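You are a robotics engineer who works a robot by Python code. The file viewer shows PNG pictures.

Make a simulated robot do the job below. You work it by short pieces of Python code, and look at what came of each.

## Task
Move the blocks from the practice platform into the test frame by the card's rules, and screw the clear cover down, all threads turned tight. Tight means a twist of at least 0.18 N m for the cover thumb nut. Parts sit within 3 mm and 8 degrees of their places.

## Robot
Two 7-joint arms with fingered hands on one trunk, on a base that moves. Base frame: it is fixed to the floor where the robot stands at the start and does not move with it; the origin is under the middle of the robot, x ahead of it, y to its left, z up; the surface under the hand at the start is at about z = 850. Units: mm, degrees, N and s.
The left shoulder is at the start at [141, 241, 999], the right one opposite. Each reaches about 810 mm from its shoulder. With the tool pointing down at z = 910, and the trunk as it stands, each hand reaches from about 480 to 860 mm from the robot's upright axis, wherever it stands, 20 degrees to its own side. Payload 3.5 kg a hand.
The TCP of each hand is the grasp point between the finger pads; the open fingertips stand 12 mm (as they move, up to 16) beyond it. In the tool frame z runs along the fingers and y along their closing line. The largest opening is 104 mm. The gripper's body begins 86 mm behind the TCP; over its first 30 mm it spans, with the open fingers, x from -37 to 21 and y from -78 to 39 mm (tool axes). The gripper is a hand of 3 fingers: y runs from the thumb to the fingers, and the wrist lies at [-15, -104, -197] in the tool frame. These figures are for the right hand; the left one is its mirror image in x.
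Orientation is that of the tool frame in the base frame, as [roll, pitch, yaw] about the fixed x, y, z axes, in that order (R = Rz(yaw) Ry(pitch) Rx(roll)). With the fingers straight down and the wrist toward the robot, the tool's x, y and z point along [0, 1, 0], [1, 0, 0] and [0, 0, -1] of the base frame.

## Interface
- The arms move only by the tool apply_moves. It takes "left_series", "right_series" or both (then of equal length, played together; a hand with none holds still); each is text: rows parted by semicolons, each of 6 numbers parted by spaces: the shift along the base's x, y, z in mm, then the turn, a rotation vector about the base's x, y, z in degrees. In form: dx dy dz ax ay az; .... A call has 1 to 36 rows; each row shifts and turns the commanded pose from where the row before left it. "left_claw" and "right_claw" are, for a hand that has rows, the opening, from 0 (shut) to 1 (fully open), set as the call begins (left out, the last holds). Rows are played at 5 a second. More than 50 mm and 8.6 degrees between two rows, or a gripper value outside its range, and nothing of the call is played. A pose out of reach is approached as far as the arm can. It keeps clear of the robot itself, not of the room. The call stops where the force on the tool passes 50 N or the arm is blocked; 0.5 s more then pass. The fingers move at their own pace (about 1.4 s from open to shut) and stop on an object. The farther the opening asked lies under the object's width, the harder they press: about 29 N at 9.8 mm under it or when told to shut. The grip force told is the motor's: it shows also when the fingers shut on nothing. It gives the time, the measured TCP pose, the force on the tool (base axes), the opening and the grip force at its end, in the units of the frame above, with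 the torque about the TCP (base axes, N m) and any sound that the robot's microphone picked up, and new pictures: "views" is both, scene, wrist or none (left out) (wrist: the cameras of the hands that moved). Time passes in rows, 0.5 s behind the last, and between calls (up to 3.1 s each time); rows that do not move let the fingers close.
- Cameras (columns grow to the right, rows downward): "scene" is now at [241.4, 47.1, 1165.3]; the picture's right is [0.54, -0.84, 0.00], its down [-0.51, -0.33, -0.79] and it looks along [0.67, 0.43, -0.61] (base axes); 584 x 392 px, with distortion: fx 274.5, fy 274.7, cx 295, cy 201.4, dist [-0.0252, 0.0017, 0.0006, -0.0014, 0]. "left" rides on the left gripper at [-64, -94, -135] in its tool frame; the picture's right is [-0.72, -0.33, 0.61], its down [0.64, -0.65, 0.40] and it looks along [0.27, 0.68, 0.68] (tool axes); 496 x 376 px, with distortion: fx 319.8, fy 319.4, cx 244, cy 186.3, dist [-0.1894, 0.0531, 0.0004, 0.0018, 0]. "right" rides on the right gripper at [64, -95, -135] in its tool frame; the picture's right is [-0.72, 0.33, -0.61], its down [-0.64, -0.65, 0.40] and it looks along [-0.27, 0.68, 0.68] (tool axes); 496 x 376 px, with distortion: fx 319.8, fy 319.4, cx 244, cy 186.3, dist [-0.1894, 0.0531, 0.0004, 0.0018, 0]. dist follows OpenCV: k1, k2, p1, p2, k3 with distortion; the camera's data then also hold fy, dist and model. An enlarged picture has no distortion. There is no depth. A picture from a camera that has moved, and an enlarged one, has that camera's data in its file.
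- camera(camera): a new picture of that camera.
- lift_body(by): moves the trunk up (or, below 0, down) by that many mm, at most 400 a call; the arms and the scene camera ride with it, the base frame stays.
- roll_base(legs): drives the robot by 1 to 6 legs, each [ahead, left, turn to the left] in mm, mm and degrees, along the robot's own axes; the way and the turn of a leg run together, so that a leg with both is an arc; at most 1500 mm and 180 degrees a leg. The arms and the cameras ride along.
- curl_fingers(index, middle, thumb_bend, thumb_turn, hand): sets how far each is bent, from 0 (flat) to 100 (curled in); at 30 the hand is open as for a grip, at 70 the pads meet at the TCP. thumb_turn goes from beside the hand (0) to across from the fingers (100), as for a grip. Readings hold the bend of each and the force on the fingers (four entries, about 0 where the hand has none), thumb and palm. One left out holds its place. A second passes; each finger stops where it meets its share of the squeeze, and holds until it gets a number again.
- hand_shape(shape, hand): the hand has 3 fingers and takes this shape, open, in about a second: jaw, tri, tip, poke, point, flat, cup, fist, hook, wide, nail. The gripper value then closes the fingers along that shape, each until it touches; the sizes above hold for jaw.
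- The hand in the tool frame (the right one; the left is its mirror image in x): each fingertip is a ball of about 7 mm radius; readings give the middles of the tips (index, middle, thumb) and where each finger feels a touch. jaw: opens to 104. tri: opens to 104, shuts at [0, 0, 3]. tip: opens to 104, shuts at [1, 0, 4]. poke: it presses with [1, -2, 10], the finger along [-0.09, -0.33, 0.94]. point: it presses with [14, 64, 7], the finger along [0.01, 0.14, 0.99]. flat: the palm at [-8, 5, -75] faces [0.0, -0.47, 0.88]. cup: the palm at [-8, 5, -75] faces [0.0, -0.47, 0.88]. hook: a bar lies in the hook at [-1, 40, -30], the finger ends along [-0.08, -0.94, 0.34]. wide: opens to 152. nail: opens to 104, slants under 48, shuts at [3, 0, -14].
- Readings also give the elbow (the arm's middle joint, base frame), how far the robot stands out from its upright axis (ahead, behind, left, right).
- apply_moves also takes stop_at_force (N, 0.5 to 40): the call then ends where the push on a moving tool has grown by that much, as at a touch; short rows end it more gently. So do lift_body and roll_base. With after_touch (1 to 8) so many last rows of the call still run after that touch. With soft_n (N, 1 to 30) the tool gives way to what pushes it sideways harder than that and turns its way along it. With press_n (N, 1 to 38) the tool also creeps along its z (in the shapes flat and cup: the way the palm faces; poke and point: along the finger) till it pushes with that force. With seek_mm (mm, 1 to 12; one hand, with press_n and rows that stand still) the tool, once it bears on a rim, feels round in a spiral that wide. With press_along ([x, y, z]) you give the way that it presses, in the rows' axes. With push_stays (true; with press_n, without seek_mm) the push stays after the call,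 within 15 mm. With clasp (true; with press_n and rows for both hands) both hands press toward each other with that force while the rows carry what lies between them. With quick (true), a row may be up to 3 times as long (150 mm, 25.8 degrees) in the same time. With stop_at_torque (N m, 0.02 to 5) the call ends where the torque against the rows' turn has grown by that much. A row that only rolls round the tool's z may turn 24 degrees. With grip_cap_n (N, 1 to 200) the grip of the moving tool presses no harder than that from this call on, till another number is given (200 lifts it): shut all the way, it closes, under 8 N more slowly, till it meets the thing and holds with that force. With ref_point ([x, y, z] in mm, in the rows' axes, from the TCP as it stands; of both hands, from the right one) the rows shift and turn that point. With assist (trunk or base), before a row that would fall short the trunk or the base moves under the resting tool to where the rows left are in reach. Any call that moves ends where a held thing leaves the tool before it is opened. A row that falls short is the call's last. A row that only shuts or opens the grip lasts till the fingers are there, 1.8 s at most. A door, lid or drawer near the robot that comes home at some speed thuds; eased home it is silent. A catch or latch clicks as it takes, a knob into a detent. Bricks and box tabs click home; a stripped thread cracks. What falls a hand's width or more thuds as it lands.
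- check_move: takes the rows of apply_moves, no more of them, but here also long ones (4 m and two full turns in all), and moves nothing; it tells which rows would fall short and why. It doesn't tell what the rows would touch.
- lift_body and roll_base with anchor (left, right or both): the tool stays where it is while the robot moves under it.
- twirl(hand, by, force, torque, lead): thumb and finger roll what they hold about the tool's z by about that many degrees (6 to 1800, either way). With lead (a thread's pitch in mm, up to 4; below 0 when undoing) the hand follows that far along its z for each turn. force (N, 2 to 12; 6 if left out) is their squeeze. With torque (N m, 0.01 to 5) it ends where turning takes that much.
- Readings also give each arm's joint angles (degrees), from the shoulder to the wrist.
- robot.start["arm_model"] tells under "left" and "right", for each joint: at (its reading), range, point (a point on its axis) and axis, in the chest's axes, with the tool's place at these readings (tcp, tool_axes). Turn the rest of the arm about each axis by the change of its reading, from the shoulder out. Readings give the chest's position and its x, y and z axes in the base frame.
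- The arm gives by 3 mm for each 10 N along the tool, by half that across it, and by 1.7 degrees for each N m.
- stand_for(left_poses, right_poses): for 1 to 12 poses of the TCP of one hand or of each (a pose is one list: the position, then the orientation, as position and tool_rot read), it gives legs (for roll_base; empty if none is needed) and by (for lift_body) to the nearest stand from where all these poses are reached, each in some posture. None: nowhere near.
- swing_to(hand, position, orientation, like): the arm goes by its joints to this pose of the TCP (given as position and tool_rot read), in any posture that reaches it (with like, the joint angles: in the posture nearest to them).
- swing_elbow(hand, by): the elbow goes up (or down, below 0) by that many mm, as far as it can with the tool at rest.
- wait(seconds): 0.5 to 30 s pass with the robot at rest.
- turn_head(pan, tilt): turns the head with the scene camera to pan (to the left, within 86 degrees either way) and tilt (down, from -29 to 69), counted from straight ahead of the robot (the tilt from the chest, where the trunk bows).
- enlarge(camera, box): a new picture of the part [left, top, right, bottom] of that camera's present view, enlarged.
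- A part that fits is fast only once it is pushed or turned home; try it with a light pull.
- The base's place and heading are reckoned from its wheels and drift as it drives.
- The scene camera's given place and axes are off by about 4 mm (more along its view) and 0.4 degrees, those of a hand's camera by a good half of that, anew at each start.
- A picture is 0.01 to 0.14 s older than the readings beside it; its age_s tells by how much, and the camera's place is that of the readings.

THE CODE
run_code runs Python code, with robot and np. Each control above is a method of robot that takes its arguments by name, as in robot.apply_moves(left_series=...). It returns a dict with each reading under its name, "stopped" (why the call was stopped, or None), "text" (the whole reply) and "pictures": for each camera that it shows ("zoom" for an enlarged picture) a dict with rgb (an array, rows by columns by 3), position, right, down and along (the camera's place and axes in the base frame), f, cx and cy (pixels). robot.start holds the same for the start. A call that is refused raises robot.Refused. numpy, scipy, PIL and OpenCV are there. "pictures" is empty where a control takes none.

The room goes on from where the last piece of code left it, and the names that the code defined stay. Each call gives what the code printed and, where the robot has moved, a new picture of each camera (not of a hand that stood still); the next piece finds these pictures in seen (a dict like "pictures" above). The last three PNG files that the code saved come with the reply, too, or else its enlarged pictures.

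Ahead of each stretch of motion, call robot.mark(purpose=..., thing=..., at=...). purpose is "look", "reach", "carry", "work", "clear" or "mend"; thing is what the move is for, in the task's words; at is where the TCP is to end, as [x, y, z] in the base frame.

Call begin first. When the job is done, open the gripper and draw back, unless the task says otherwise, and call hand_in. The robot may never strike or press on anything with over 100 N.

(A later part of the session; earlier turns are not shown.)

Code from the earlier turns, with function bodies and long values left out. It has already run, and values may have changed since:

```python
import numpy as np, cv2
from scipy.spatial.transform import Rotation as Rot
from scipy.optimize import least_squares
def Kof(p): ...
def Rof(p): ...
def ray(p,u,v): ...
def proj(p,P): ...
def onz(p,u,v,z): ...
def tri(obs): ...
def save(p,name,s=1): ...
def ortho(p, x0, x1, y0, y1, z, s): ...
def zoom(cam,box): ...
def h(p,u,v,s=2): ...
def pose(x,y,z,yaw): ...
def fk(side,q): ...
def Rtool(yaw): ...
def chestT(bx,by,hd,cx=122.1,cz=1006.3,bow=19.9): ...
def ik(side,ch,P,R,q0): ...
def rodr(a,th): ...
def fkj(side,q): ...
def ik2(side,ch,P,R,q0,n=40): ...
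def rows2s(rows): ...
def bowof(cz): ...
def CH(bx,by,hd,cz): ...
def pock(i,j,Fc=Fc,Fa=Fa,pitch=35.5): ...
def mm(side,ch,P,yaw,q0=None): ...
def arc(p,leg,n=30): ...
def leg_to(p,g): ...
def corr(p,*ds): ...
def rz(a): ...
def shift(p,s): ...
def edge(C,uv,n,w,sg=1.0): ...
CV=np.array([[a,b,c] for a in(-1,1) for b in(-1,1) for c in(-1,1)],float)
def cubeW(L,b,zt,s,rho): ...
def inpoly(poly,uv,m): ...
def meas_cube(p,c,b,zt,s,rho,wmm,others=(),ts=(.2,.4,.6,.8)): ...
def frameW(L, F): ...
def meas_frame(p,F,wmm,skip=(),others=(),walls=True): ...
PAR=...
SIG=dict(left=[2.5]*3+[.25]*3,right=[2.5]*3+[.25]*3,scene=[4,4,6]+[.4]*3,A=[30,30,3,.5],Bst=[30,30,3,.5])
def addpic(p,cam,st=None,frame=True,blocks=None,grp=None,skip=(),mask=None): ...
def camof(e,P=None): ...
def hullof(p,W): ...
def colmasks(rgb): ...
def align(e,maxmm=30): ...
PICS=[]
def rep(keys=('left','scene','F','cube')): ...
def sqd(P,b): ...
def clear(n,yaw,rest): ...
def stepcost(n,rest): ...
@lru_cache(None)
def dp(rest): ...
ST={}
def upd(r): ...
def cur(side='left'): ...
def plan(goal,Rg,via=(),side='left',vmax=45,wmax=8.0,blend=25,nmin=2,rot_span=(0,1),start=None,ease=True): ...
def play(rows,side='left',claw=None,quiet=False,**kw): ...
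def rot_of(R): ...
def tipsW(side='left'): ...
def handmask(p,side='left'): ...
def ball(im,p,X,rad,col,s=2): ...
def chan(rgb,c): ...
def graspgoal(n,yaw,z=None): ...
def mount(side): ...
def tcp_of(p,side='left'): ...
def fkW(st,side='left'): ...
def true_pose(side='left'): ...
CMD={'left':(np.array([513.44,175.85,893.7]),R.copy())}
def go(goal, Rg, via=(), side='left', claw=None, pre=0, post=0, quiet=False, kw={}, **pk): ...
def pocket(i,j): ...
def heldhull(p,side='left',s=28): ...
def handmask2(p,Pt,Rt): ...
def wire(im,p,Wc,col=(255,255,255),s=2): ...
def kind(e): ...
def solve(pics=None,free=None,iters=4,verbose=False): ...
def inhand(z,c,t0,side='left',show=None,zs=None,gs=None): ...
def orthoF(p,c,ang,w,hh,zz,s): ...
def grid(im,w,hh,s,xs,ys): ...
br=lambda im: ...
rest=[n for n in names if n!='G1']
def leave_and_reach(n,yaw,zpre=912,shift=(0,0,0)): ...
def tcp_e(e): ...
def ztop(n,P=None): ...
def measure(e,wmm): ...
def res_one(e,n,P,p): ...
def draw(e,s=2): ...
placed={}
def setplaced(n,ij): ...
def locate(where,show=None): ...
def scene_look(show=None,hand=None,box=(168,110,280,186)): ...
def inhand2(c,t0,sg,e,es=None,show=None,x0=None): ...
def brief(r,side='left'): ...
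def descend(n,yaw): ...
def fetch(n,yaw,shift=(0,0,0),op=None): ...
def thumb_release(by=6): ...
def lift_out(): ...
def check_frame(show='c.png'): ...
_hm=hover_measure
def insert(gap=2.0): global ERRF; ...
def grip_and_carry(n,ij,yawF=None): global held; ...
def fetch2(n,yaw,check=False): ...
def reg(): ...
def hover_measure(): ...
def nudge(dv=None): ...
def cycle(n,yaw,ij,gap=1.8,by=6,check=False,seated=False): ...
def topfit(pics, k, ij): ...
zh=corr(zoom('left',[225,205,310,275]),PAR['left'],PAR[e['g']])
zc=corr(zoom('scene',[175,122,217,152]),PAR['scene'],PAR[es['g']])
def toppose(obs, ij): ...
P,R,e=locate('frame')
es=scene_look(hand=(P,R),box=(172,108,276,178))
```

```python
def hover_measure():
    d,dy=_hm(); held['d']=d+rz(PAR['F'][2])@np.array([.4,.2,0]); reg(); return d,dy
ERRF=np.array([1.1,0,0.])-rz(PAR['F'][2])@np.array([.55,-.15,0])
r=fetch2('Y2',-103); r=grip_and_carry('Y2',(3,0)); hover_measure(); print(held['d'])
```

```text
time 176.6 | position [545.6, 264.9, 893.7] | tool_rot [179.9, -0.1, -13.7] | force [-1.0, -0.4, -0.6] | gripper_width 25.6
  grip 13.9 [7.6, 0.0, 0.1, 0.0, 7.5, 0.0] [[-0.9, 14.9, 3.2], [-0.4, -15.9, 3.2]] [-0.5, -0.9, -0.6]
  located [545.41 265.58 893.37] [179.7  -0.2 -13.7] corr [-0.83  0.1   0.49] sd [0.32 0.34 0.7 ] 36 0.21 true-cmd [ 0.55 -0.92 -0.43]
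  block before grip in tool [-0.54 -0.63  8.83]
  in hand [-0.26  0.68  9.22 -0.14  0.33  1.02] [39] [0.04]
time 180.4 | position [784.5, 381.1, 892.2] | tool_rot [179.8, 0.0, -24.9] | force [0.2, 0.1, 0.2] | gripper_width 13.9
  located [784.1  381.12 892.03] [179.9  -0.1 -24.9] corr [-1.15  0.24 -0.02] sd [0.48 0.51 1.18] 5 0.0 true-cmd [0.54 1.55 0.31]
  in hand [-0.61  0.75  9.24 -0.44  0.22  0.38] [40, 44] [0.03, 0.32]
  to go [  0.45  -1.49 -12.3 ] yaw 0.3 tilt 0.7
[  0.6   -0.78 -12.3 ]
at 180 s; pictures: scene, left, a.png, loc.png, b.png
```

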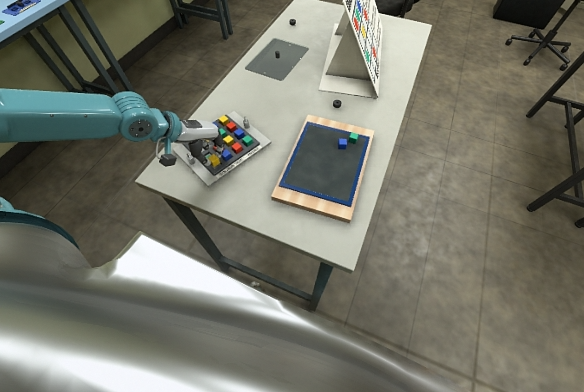

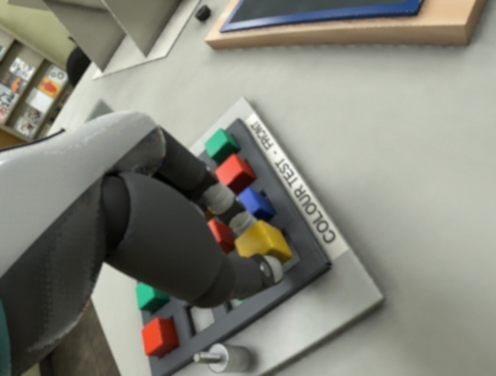

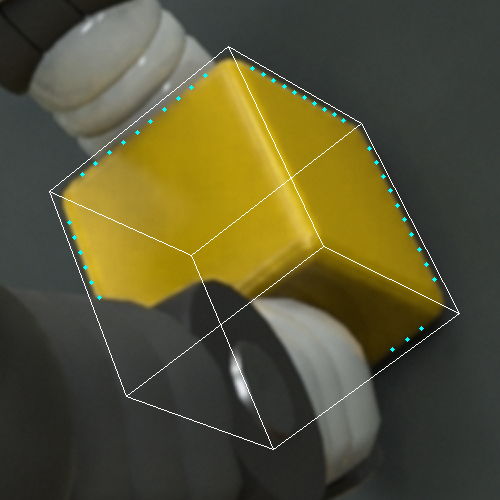

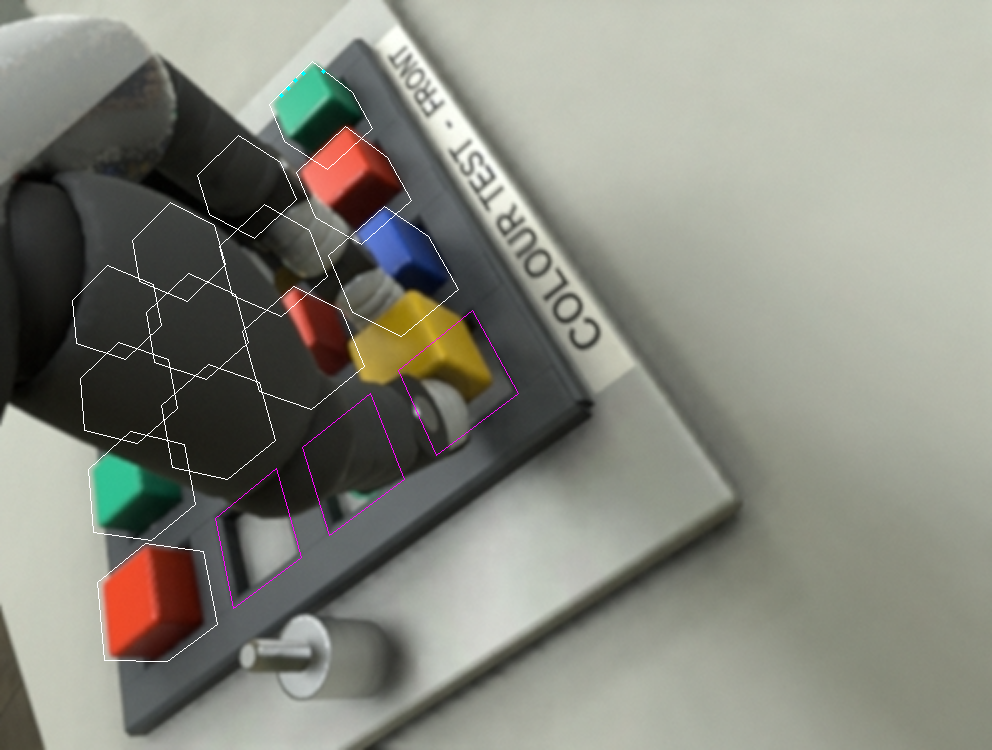

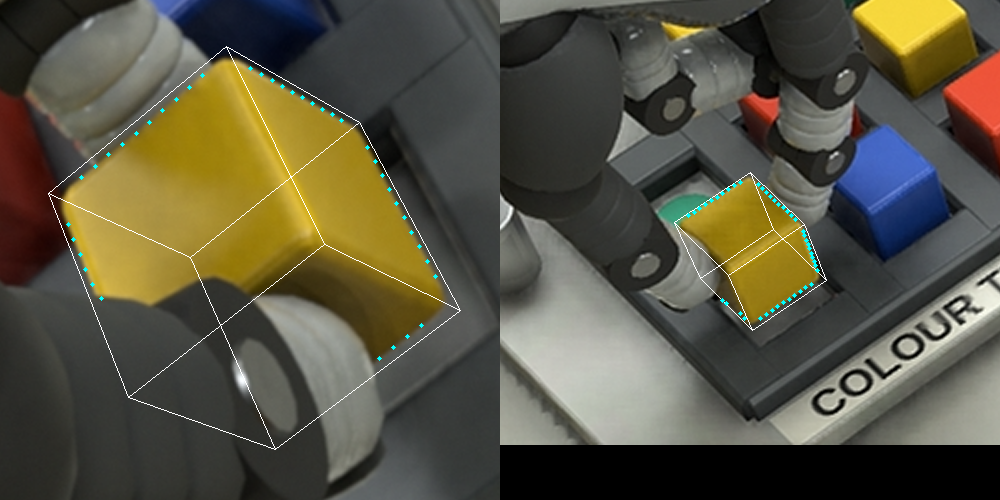

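```python
HANDPOLY=np.array([(0,140),(100,113),(160,108),(215,165),(235,185),(258,218),(256,232),(240,240),(238,258),(262,258),(278,260),(287,272),(285,290),(268,302),(235,308),(205,318),(150,298),(100,268),(0,376)],float)
def mask_for(z):
    p0=seen['left']; d=np.array([ray(p0,u,v) for u,v in HANDPOLY[1:-1]])@Rof(p0).T
    uv=np.stack([z['f']*d[:,0]/d[:,2]+z['cx'],z['f']*d[:,1]/d[:,2]+z['cy']],1)
    return np.vstack([uv,[[-400,uv[-1,1]],[-400,uv[0,1]]]])
def locate(where,show=None):
    z=zoom('left',[215,80,496,376] if where=='plat' else [110,110,460,376])
    e=addpic(z,'left',frame=where!='plat',blocks=rest if where=='plat' else list(placed.values()),skip=list(placed))
    SIG[e['g']]=[1.2]*3+[.08]*3; P,R=tcp_of(z); p=camof(e)
    e['mask']=[mask_for(z),hullof(p,P+(CV*12.5+[-.5,0,9.5])@R.T)]
    for w in (2.5,1,.7):
        measure(e,w)
        if e['M']: sd=solve([e],free=[e['g']],iters=2)[e['g']]
    if show: save(draw(e,2),'loc.png')
    if not e['M']: print('  locate: no features'); return P,R,e
    P,R=tcp_e(e); print('  located',P,np.round(rot_of(R),1),'corr',Rof(z).T@PAR[e['g']][:3],'sd',sd[:3],e['n'],round(e['rms'],2),'true-cmd',P-CMD['left'][0])
    return P,R,e
# settle the placed blocks' places from all frame views so far
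SD=solve([e_ for e_ in PICS if any(k.endswith('@') for k in e_['M'])][-14:],free=list(placed.values()),iters=2)
hover_measure();print(held['d'])
e=PICS[-2];zb=zoom('left',[225,205,310,275]);p=corr(zb,PAR['left'],PAR[e['g']]);im=cv2.resize(br(zb['rgb']),None,fx=2,fy=2,interpolation=cv2.INTER_CUBIC)
Wc=pocket(3,0)+np.array([[a*12.8,b*12.8,6] for a,b in((1,1),(1,-1),(-1,-1),(-1,1))])@rz(PAR['F'][2]).T
cv2.polylines(im,[((proj(p,Wc)+.5)*2-.5).round().astype(np.int32)],True,(255,0,255),1);save(im,'c.png')
```

```text
located [784.65 381.06 892.09] [179.9  -0.1 -24.8] corr [-0.62  0.18  0.03] sd [0.37 0.4  0.46] 20 0.07 true-cmd [1.09 1.48 0.37]
  in hand [-0.55  0.91  9.43 -0.39  0.22  0.26] [40, 44] [0.03, 0.05]
  to go [ -0.09  -1.27 -12.17] yaw 0.1 tilt 0.6
[  0.3   -0.59 -12.17]
at 180 s; pictures: loc.png, b.png, c.png
```

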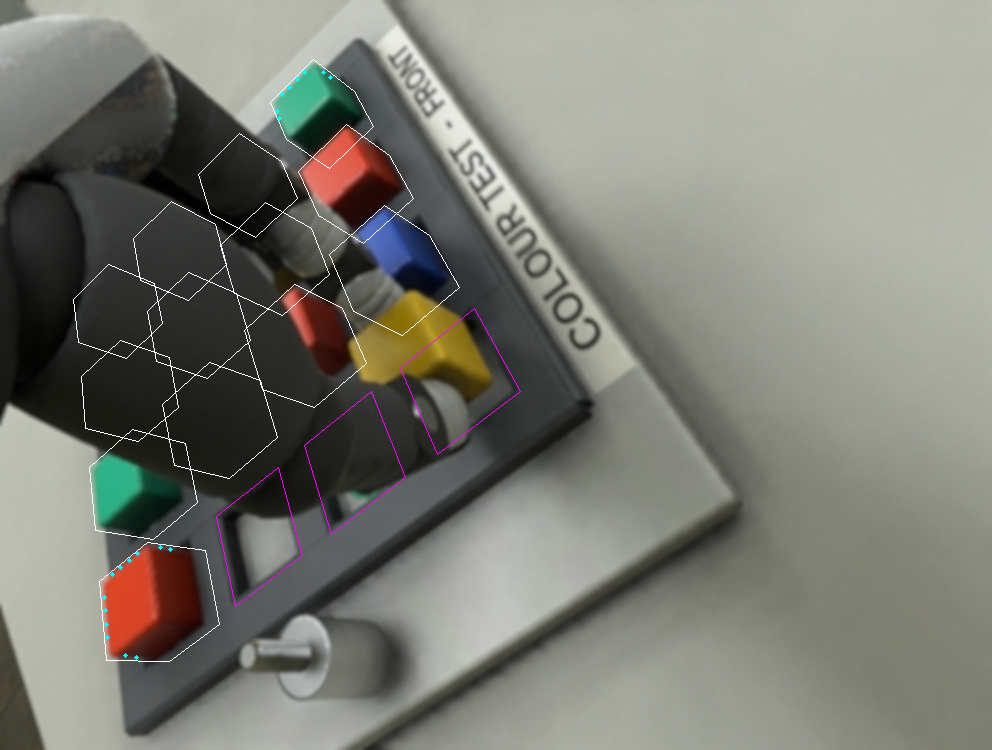

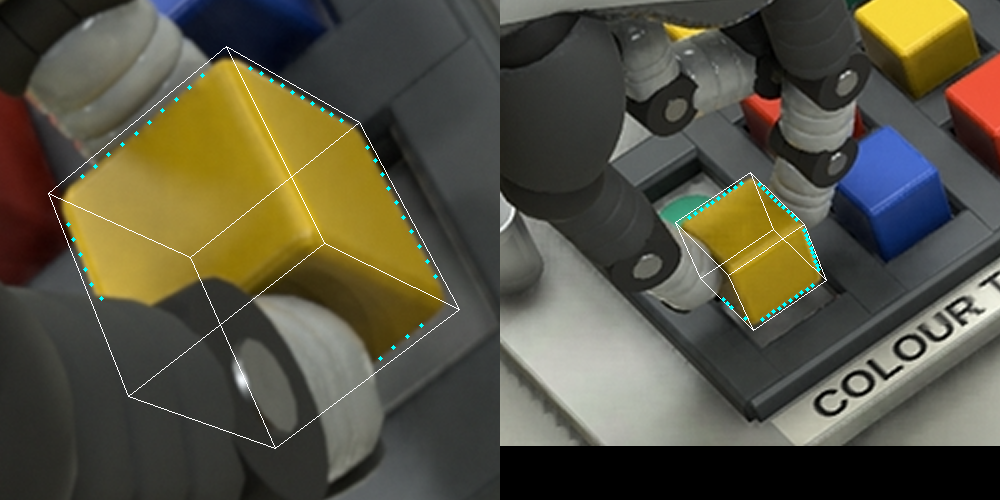

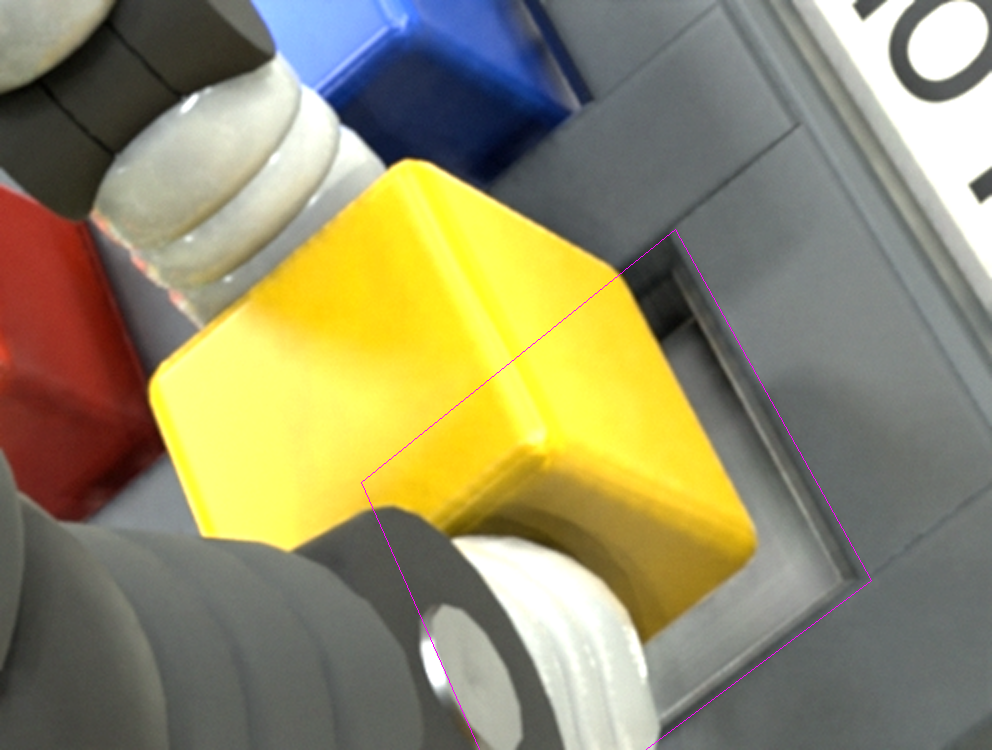

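```python
cycle('G2',-92,(2,0),by=5,check=True)
```

```text
time 181.4 | position [784.8, 379.7, 882.5] | tool_rot [179.9, -0.1, -24.9] | force [-0.2, 0.3, -0.4] | gripper_width 13.9
  located [784.42 379.05 882.34] [179.8  -0.2 -24.8] corr [-0.44 -0.22 -0.14] sd [0.38 0.41 0.5 ] 24 0.24 true-cmd [0.56 0.06 0.99]
  left to floor [ 0.53  1.42 -2.42] fingers [7.6, 0.0, 0.0, 0.0, 7.6, 0.0]
  thumb open 22.4 [0.2, 0.1, 0.0, 0.0, 0.0, 0.0] [-0.2, -0.9, 0.4]
time 186.6 | position [467.6, 178.3, 910.5] | tool_rot [179.9, -0.1, -2.0] | force [0.4, 0.7, 0.0] | gripper_width 25.4
  located [467.87 177.68 910.87] [179.9  -0.2  -2. ] corr [ 0.   -0.33  0.15] sd [0.29 0.38 0.61] 25 0.1 true-cmd [ 1.05 -0.16  0.07]
time 187.5 | position [468.4, 178.3, 893.4] | tool_rot [179.9, -0.1, -2.0] | force [-0.2, -0.5, -0.7] | gripper_width 25.4
  G2 [63.5, 9.4, -72.5, 49.2, 30.7, -52.9, 52.3]
  grip 13.6 [8.6, 0.1, 0.0, 0.0, 8.6, 0.1] [[-0.3, 14.3, 4.1], [0.0, -17.3, 2.4]] [0.0, 1.2, -0.2]
  located [467.99 176.9  894.  ] [179.9  -0.1  -2. ] corr [-1.19 -0.81 -0.15] sd [0.29 0.53 0.89] 15 0.12 true-cmd [ 1.17 -0.95  0.2 ]
  block before grip in tool [-1.15 -0.64  9.46]
  in hand [-1.12 -0.25  9.88 -0.45  0.33  0.12] [40] [0.1]
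time 192.0 | position [818.1, 362.0, 892.2] | tool_rot [179.6, -0.1, -25.3] | force [0.1, 0.2, 1.3] | gripper_width 11.7
  located [818.09 361.99 892.47] [179.7  -0.1 -25.4] corr [0.65 0.31 0.49] sd [0.31 0.31 0.35] 43 0.31 true-cmd [ 1.68 -0.72  0.24]
  in hand [-1.38 -0.37 10.32 -0.42  0.62  0.54] [30, 37] [0.03, 0.21]
  to go [ -0.74   1.17 -11.65] yaw 1.0 tilt 1.1
at 192 s; pictures: scene, left, a.png, loc.png, b.png
```

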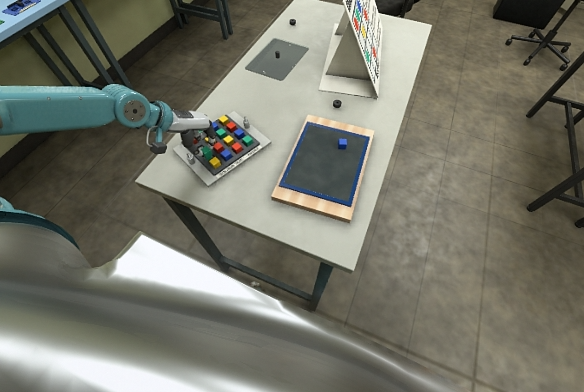

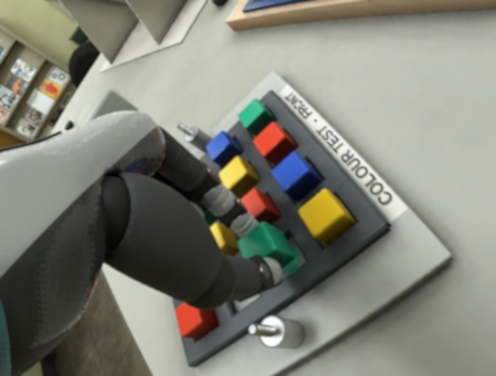

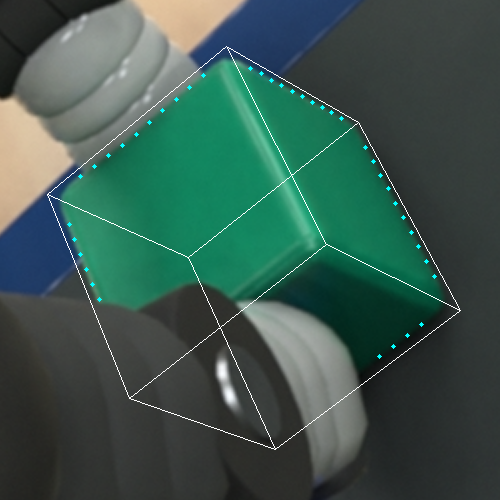

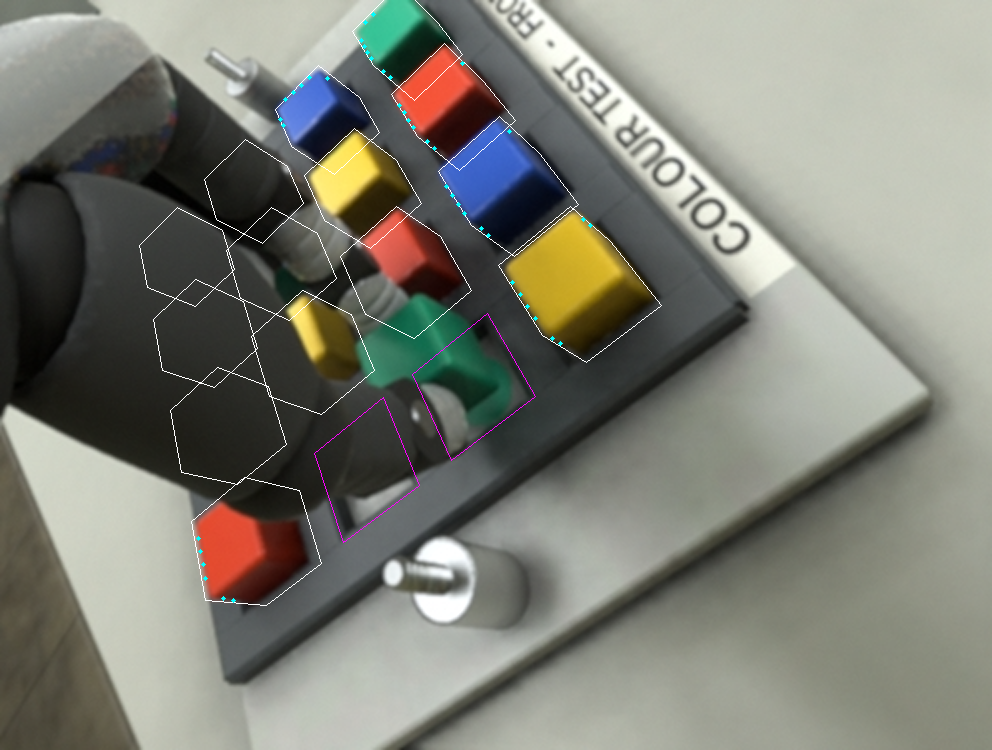

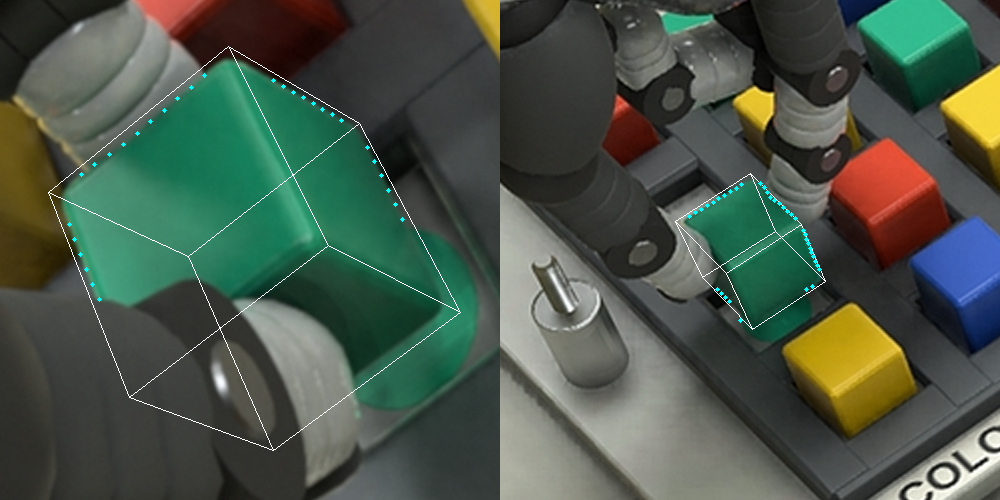

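```python
def outline(e,ij):
    zb=zoom('left',[225,205,310,275]);p=corr(zb,PAR['left'],PAR[e['g']]);im=cv2.resize(br(zb['rgb']),None,fx=2,fy=2,interpolation=cv2.INTER_CUBIC)
    Wc=pocket(*ij)+np.array([[a*12.8,b*12.8,6] for a,b in((1,1),(1,-1),(-1,-1),(-1,1))])@rz(PAR['F'][2]).T
    cv2.polylines(im,[((proj(p,Wc)+.5)*2-.5).round().astype(np.int32)],True,(255,0,255),1);save(im,'c.png')
hover_measure();print(held['d']);outline(PICS[-2],(2,0))
```

```text
located [818.03 362.2  892.54] [179.6  -0.1 -25.4] corr [0.55 0.56 0.51] sd [0.29 0.28 0.36] 45 0.27 true-cmd [ 1.62 -0.5   0.3 ]
  in hand [-1.37 -0.36 10.33 -0.42  0.62  0.57] [30, 37] [0.03, 0.32]
  to go [ -0.68   0.99 -11.7 ] yaw 1.0 tilt 1.1
[ -0.05   0.77 -11.7 ]
at 192 s; pictures: loc.png, b.png, c.png
```

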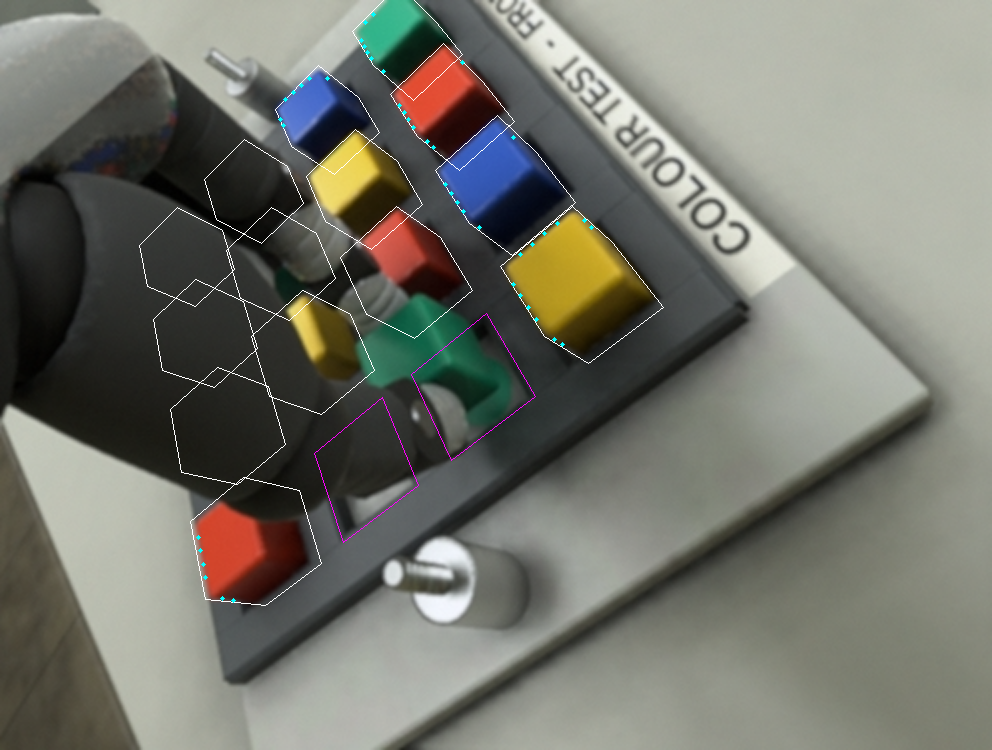

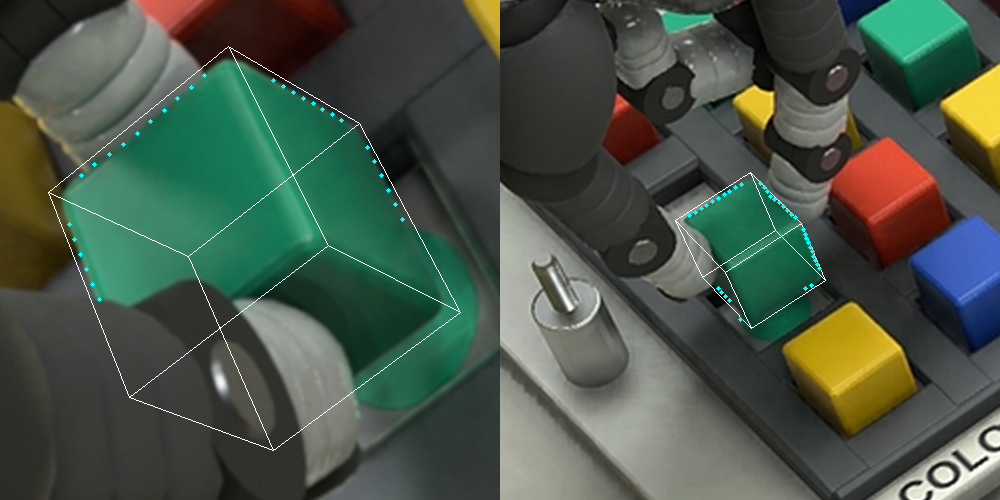

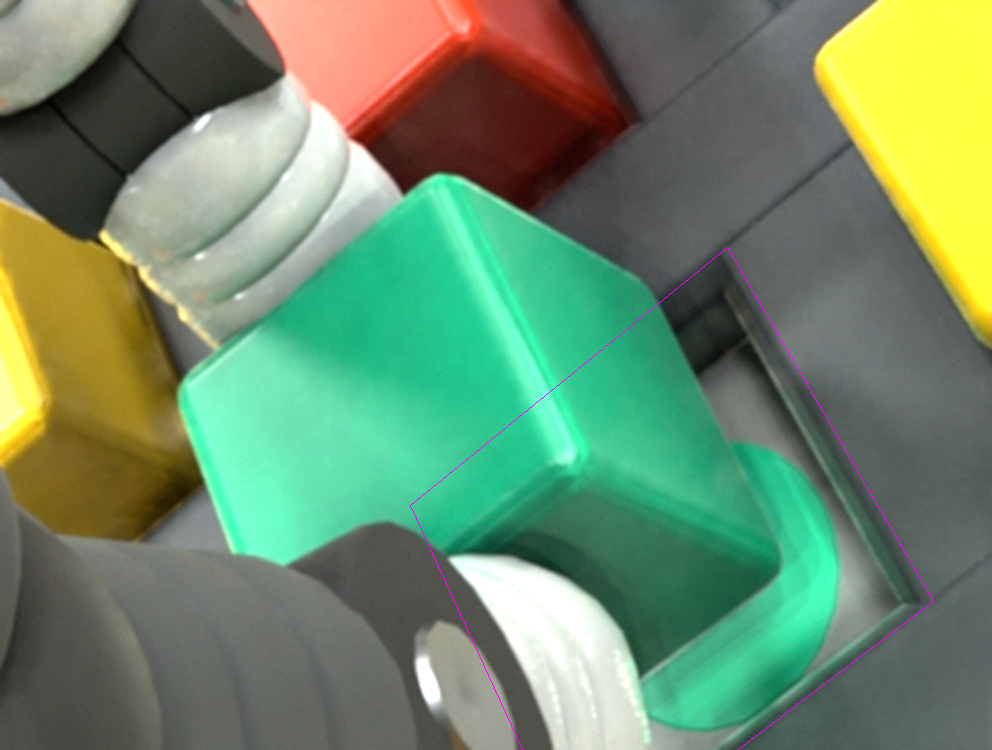

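```python
held['d']=held['d']+rz(PAR['F'][2])@np.array([.15,0,0])
if cycle('B2',-72,(1,0),by=5): print(held['d']);outline(PICS[-2],(1,0))
```

```text
time 193.1 | position [816.3, 361.3, 881.3] | tool_rot [179.7, 0.0, -24.8] | force [0.3, -0.6, 0.2] | gripper_width 13.4
  located [816.75 362.56 882.41] [179.6  -0.3 -24.9] corr [-1.56  0.53  0.08] sd [0.3  0.31 0.37] 36 0.31 true-cmd [ 0.25 -0.85  0.08]
  left to floor [ 1.37  0.35 -1.58] fingers [9.0, 0.0, 0.1, 0.0, 9.1, 0.0]
  thumb open 24.5 [0.2, 0.0, 0.0, 0.0, 0.1, 0.0] [-0.3, 0.1, -0.1]
time 198.5 | position [488.6, 209.0, 894.6] | tool_rot [180.0, 0.0, 17.4] | force [0.5, 0.6, -1.1] | gripper_width 28.4
  B2 [60.4, 12.4, -72.4, 60.9, 21.1, -70.0, 76.2]
  grip 18.1 [7.1, 0.1, 0.0, 0.0, 7.0, 0.0] [[-1.5, 15.2, 3.3], [0.5, -15.9, 3.2]] [-0.9, -0.7, 0.4]
  locate: no features
  block before grip in tool [-0.06 -0.55  8.6 ]
  in hand [ 0.06 -0.04  9.04 -0.18  0.38  0.15] [39] [0.08]
time 203.0 | position [847.1, 348.5, 889.7] | tool_rot [-180.0, -0.1, -25.1] | force [-0.1, -0.2, 0.3] | gripper_width 18.0
  located [848.61 350.31 890.43] [-180.    -0.2  -25.2] corr [-0.84  0.53 -0.02] sd [0.3 0.3 0.4] 67 0.29 true-cmd [ 0.87  1.59 -0.91]
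  in hand [-0.01  0.35  9.57 -0.2   0.5   0.89] [37, 35] [0.05, 0.56]
  to go [  0.36  -1.28 -10.35] yaw 1.1 tilt 0.7
[  0.66  -0.55 -10.35]
at 203 s; pictures: scene, left, loc.png, b.png, c.png
```

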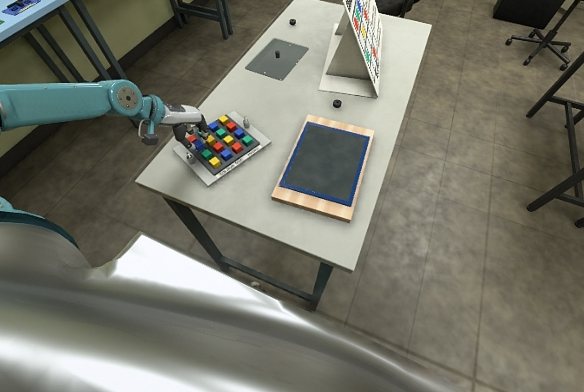

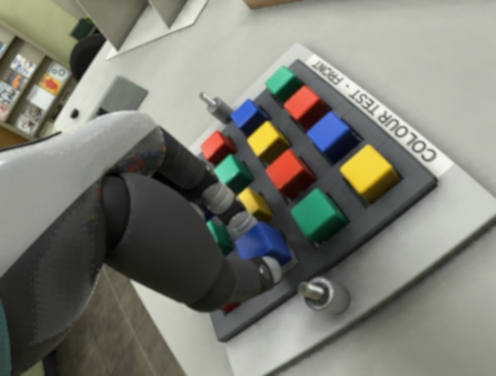

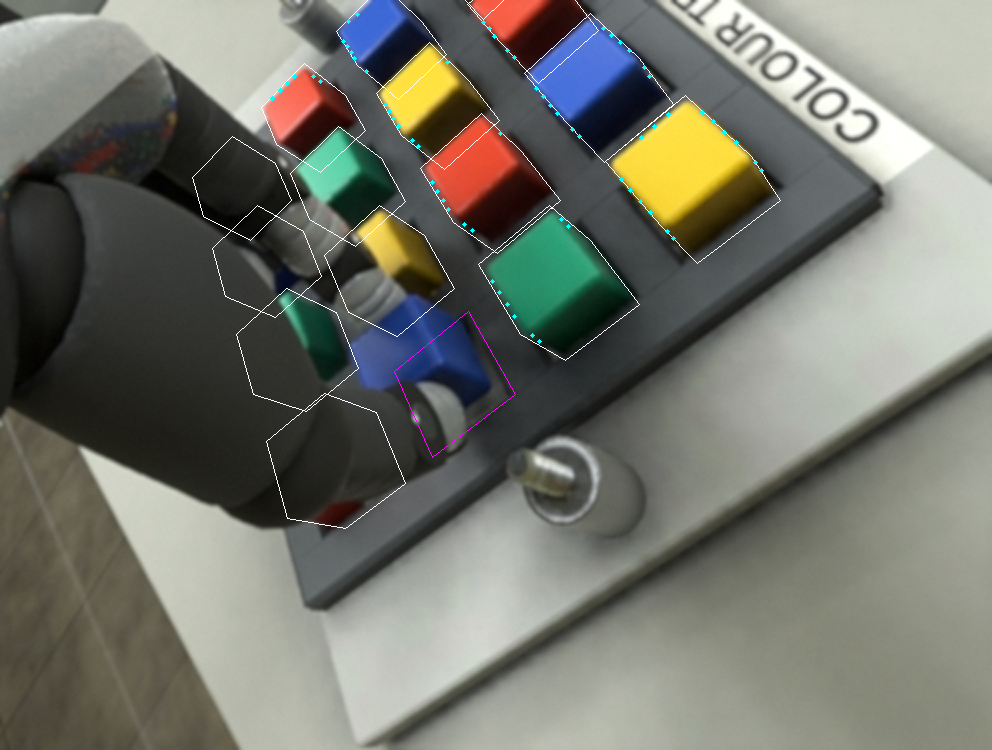

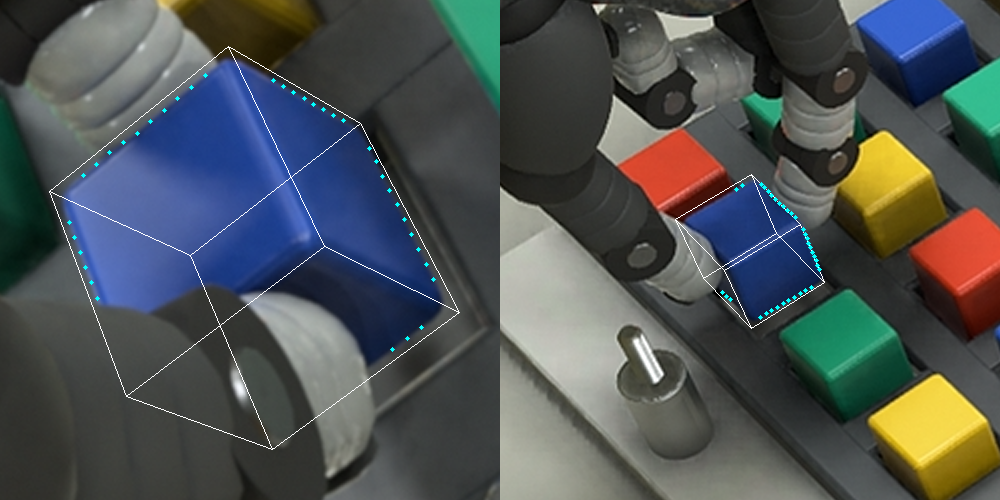

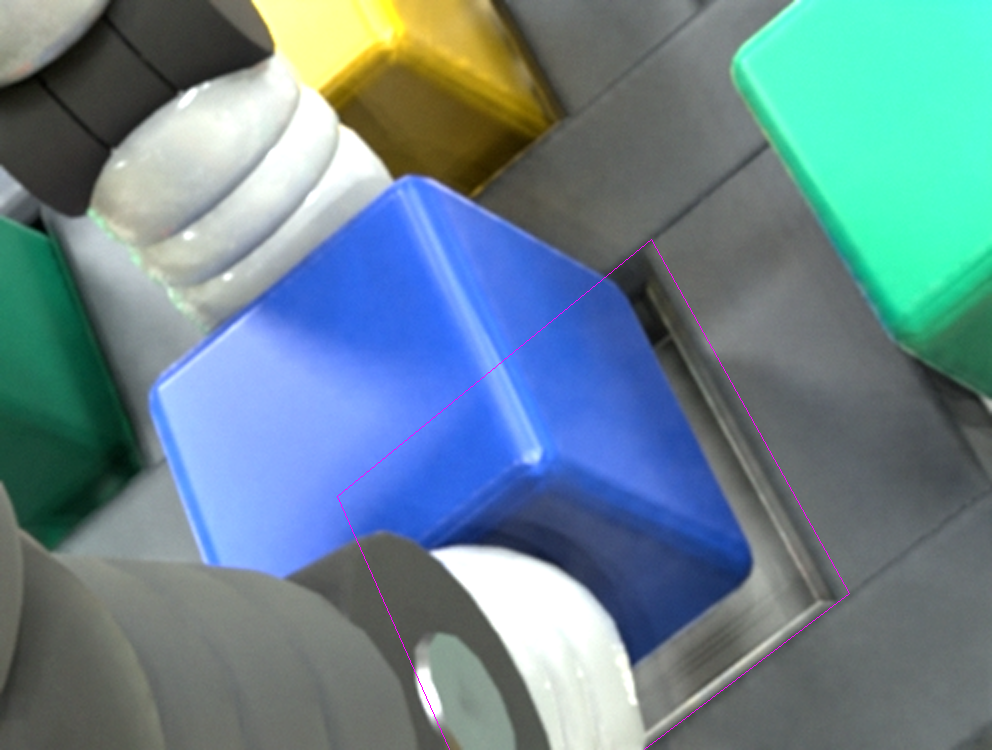

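```python
e=PICS[-2];es=PICS[-1];P,R=tcp_e(e)
x=inhand2('B',None,[1.5,1.5,3,1.5,1.5,3],e,es,x0=held['x']); d2=pocket(1,0)-(P+R@x[:3]-[0,0,10.5]); print(d2,es['n'],es['rms'])
held['d']=held['d']+.5*(d2-np.array([.36,-1.28,-10.35])); print(held['d'])
ok=insert(gap=1.6)
if ok: thumb_release(5); lift_out()
save(zoom('scene',[172,108,276,178]),'c.png',2)
```

```text
in hand [ 0.24  0.78 10.16 -0.16  0.3   0.95] [37, 37] [0.03, 0.28]
[ 0.42 -0.86 -9.76] 95 0.07165787685898597
[  0.69  -0.34 -10.06]
time 204.1 | position [849.7, 348.7, 881.6] | tool_rot [180.0, 0.0, -24.7] | force [0.4, 0.0, 0.0] | gripper_width 18.0
  located [849.96 349.4  882.63] [-179.9   -0.1  -24.8] corr [-0.2   0.89 -0.04] sd [0.3  0.32 0.43] 57 0.3 true-cmd [ 1.53  1.02 -0.25]
  left to floor [-0.66  0.57 -2.26] fingers [7.4, 0.0, 0.0, 0.0, 7.5, 0.0]
  thumb open 24.4 [0.2, 0.0, 0.1, 0.0, 0.0, 0.0] [0.4, -0.3, 0.3]
at 206 s; pictures: scene, left, c.png
```

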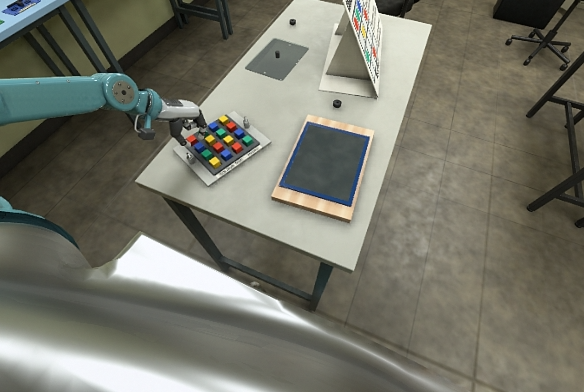

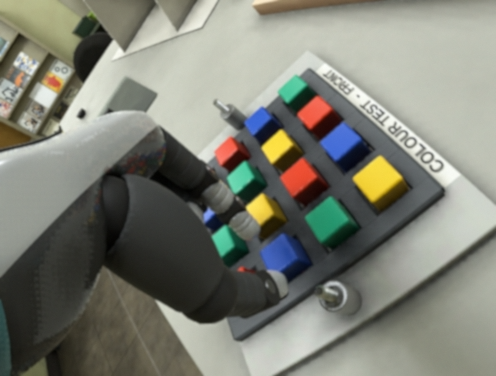

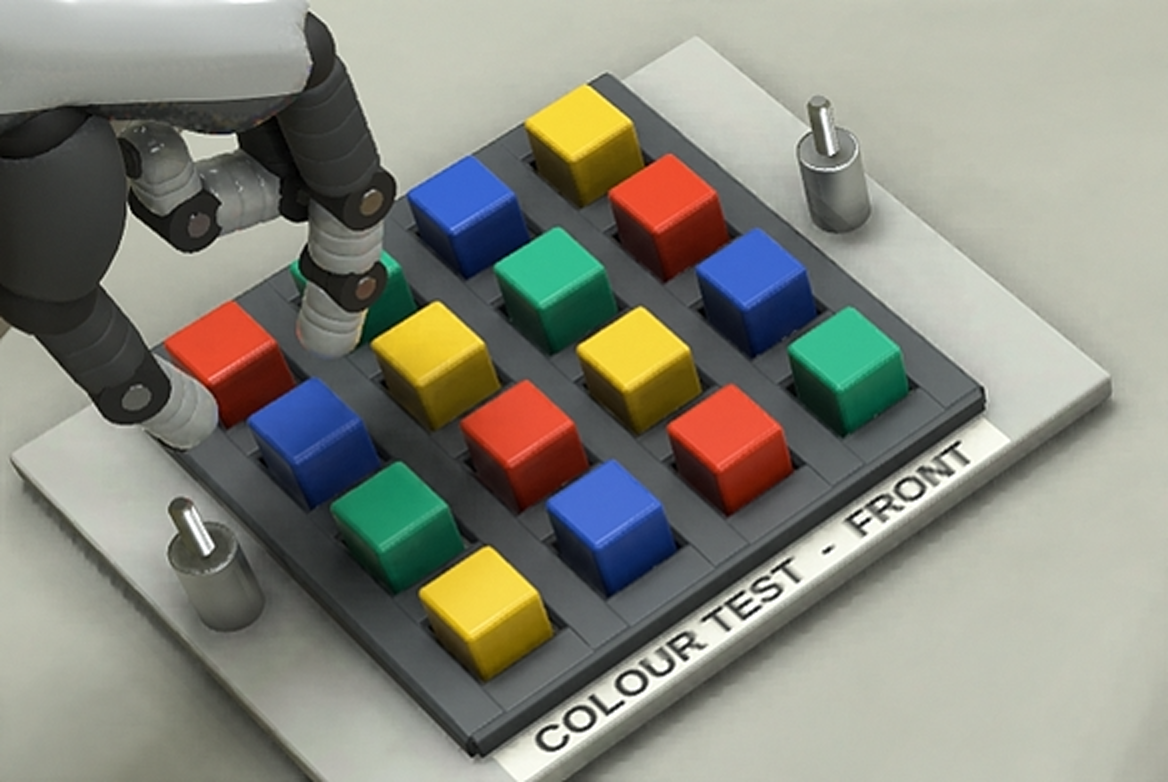

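```python
P,R,e=locate('frame'); es=scene_look(hand=(P,R),box=(172,108,276,178))
for e_ in (e,es): e_['mask']=e_['mask'][:1] if e_ is e else []; measure(e_,2.0)
for ij,k in sorted(placed.items()): print(ij,k,topfit([e,es],k,ij))
def cz(cam,box,g): return corr(zoom(cam,box),PAR[cam],PAR[g])
hA=cz('left',[300,268,383,331],e['g']);hB=cz('left',[190,82,273,145],e['g'])
sA=cz('scene',[170,140,212,170],es['g']);sB=cz('scene',[226,108,268,138],es['g'])
def cat(ps):
    H=max(p['rgb'].shape[0] for p in ps); return np.concatenate([np.pad(p['rgb'],((0,H-p['rgb'].shape[0]),(0,0),(0,0))) for p in ps],1)
save(cat([hA,hB]),'a.png',1);save(cat([sA,sB]),'b.png',1)
sC=cz('scene',[238,10,318,90],es['g']);sN=cz('scene',[318,90,358,118],es['g']);sN2=cz('scene',[272,8,314,36],es['g'])
save(cat([sC,sN,sN2]),'c.png',1);print([p['rgb'].shape for p in (hA,hB,sA,sB,sC,sN,sN2)])
```

```text
located [850.08 349.12 904.27] [180.   -0.2 -24.7] corr [-0.26  0.88  0.85] sd [0.31 0.27 0.35] 85 0.27 true-cmd [ 1.65  0.75 -0.6 ]
(0, 0) R3@ (array([ 0.2,  0.3, -0.5, -1.9]), [12])
(0, 1) G4@ None
(0, 2) B4@ (array([ 0.2,  0.4, -0.4, -1.3]), [11])
(0, 3) Y1@ (array([-0.1, -0.2,  0.1,  0.7]), [11])
(1, 0) B2@ (array([ 0.2, -0.1,  0. , -0.2]), [6, 7])
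(1, 1) Y3@ (array([-0.1, -0.3, -0.8, -2.6]), [7])
(1, 2) G3@ (array([-0.2, -0.4,  0.1, -0.2]), [7])
(1, 3) R2@ (array([ 0.5, -0.5,  0. ,  1.7]), [12, 8])
(2, 0) G2@ (array([-0.2,  0.6, -0.1,  0.9]), [12, 7])
(2, 1) R1@ (array([-0.3, -0.5, -0.2,  0.4]), [8, 8])
(2, 2) Y4@ (array([-0.3,  0.6, -0.3,  0.2]), [7, 8])
(2, 3) B1@ (array([ 0.5, -0.5, -0.1,  1.5]), [11, 8])
(3, 0) Y2@ (array([-0.3,  0.6,  0.1, -0.3]), [16, 7])
(3, 1) B3@ (array([ 0.7, -0.3,  0.1, -0.2]), [12, 8])
(3, 2) R4@ (array([-0. ,  0.1, -0.3, -0.1]), [7, 8])
(3, 3) G1@ (array([-0.3, -0.5, -0.1, -0.3]), [8])
[(375, 496, 3), (375, 496, 3), (391, 584, 3), (391, 584, 3), (391, 584, 3), (391, 584, 3), (391, 584, 3)]
at 206 s; pictures: a.png, b.png, c.png
```

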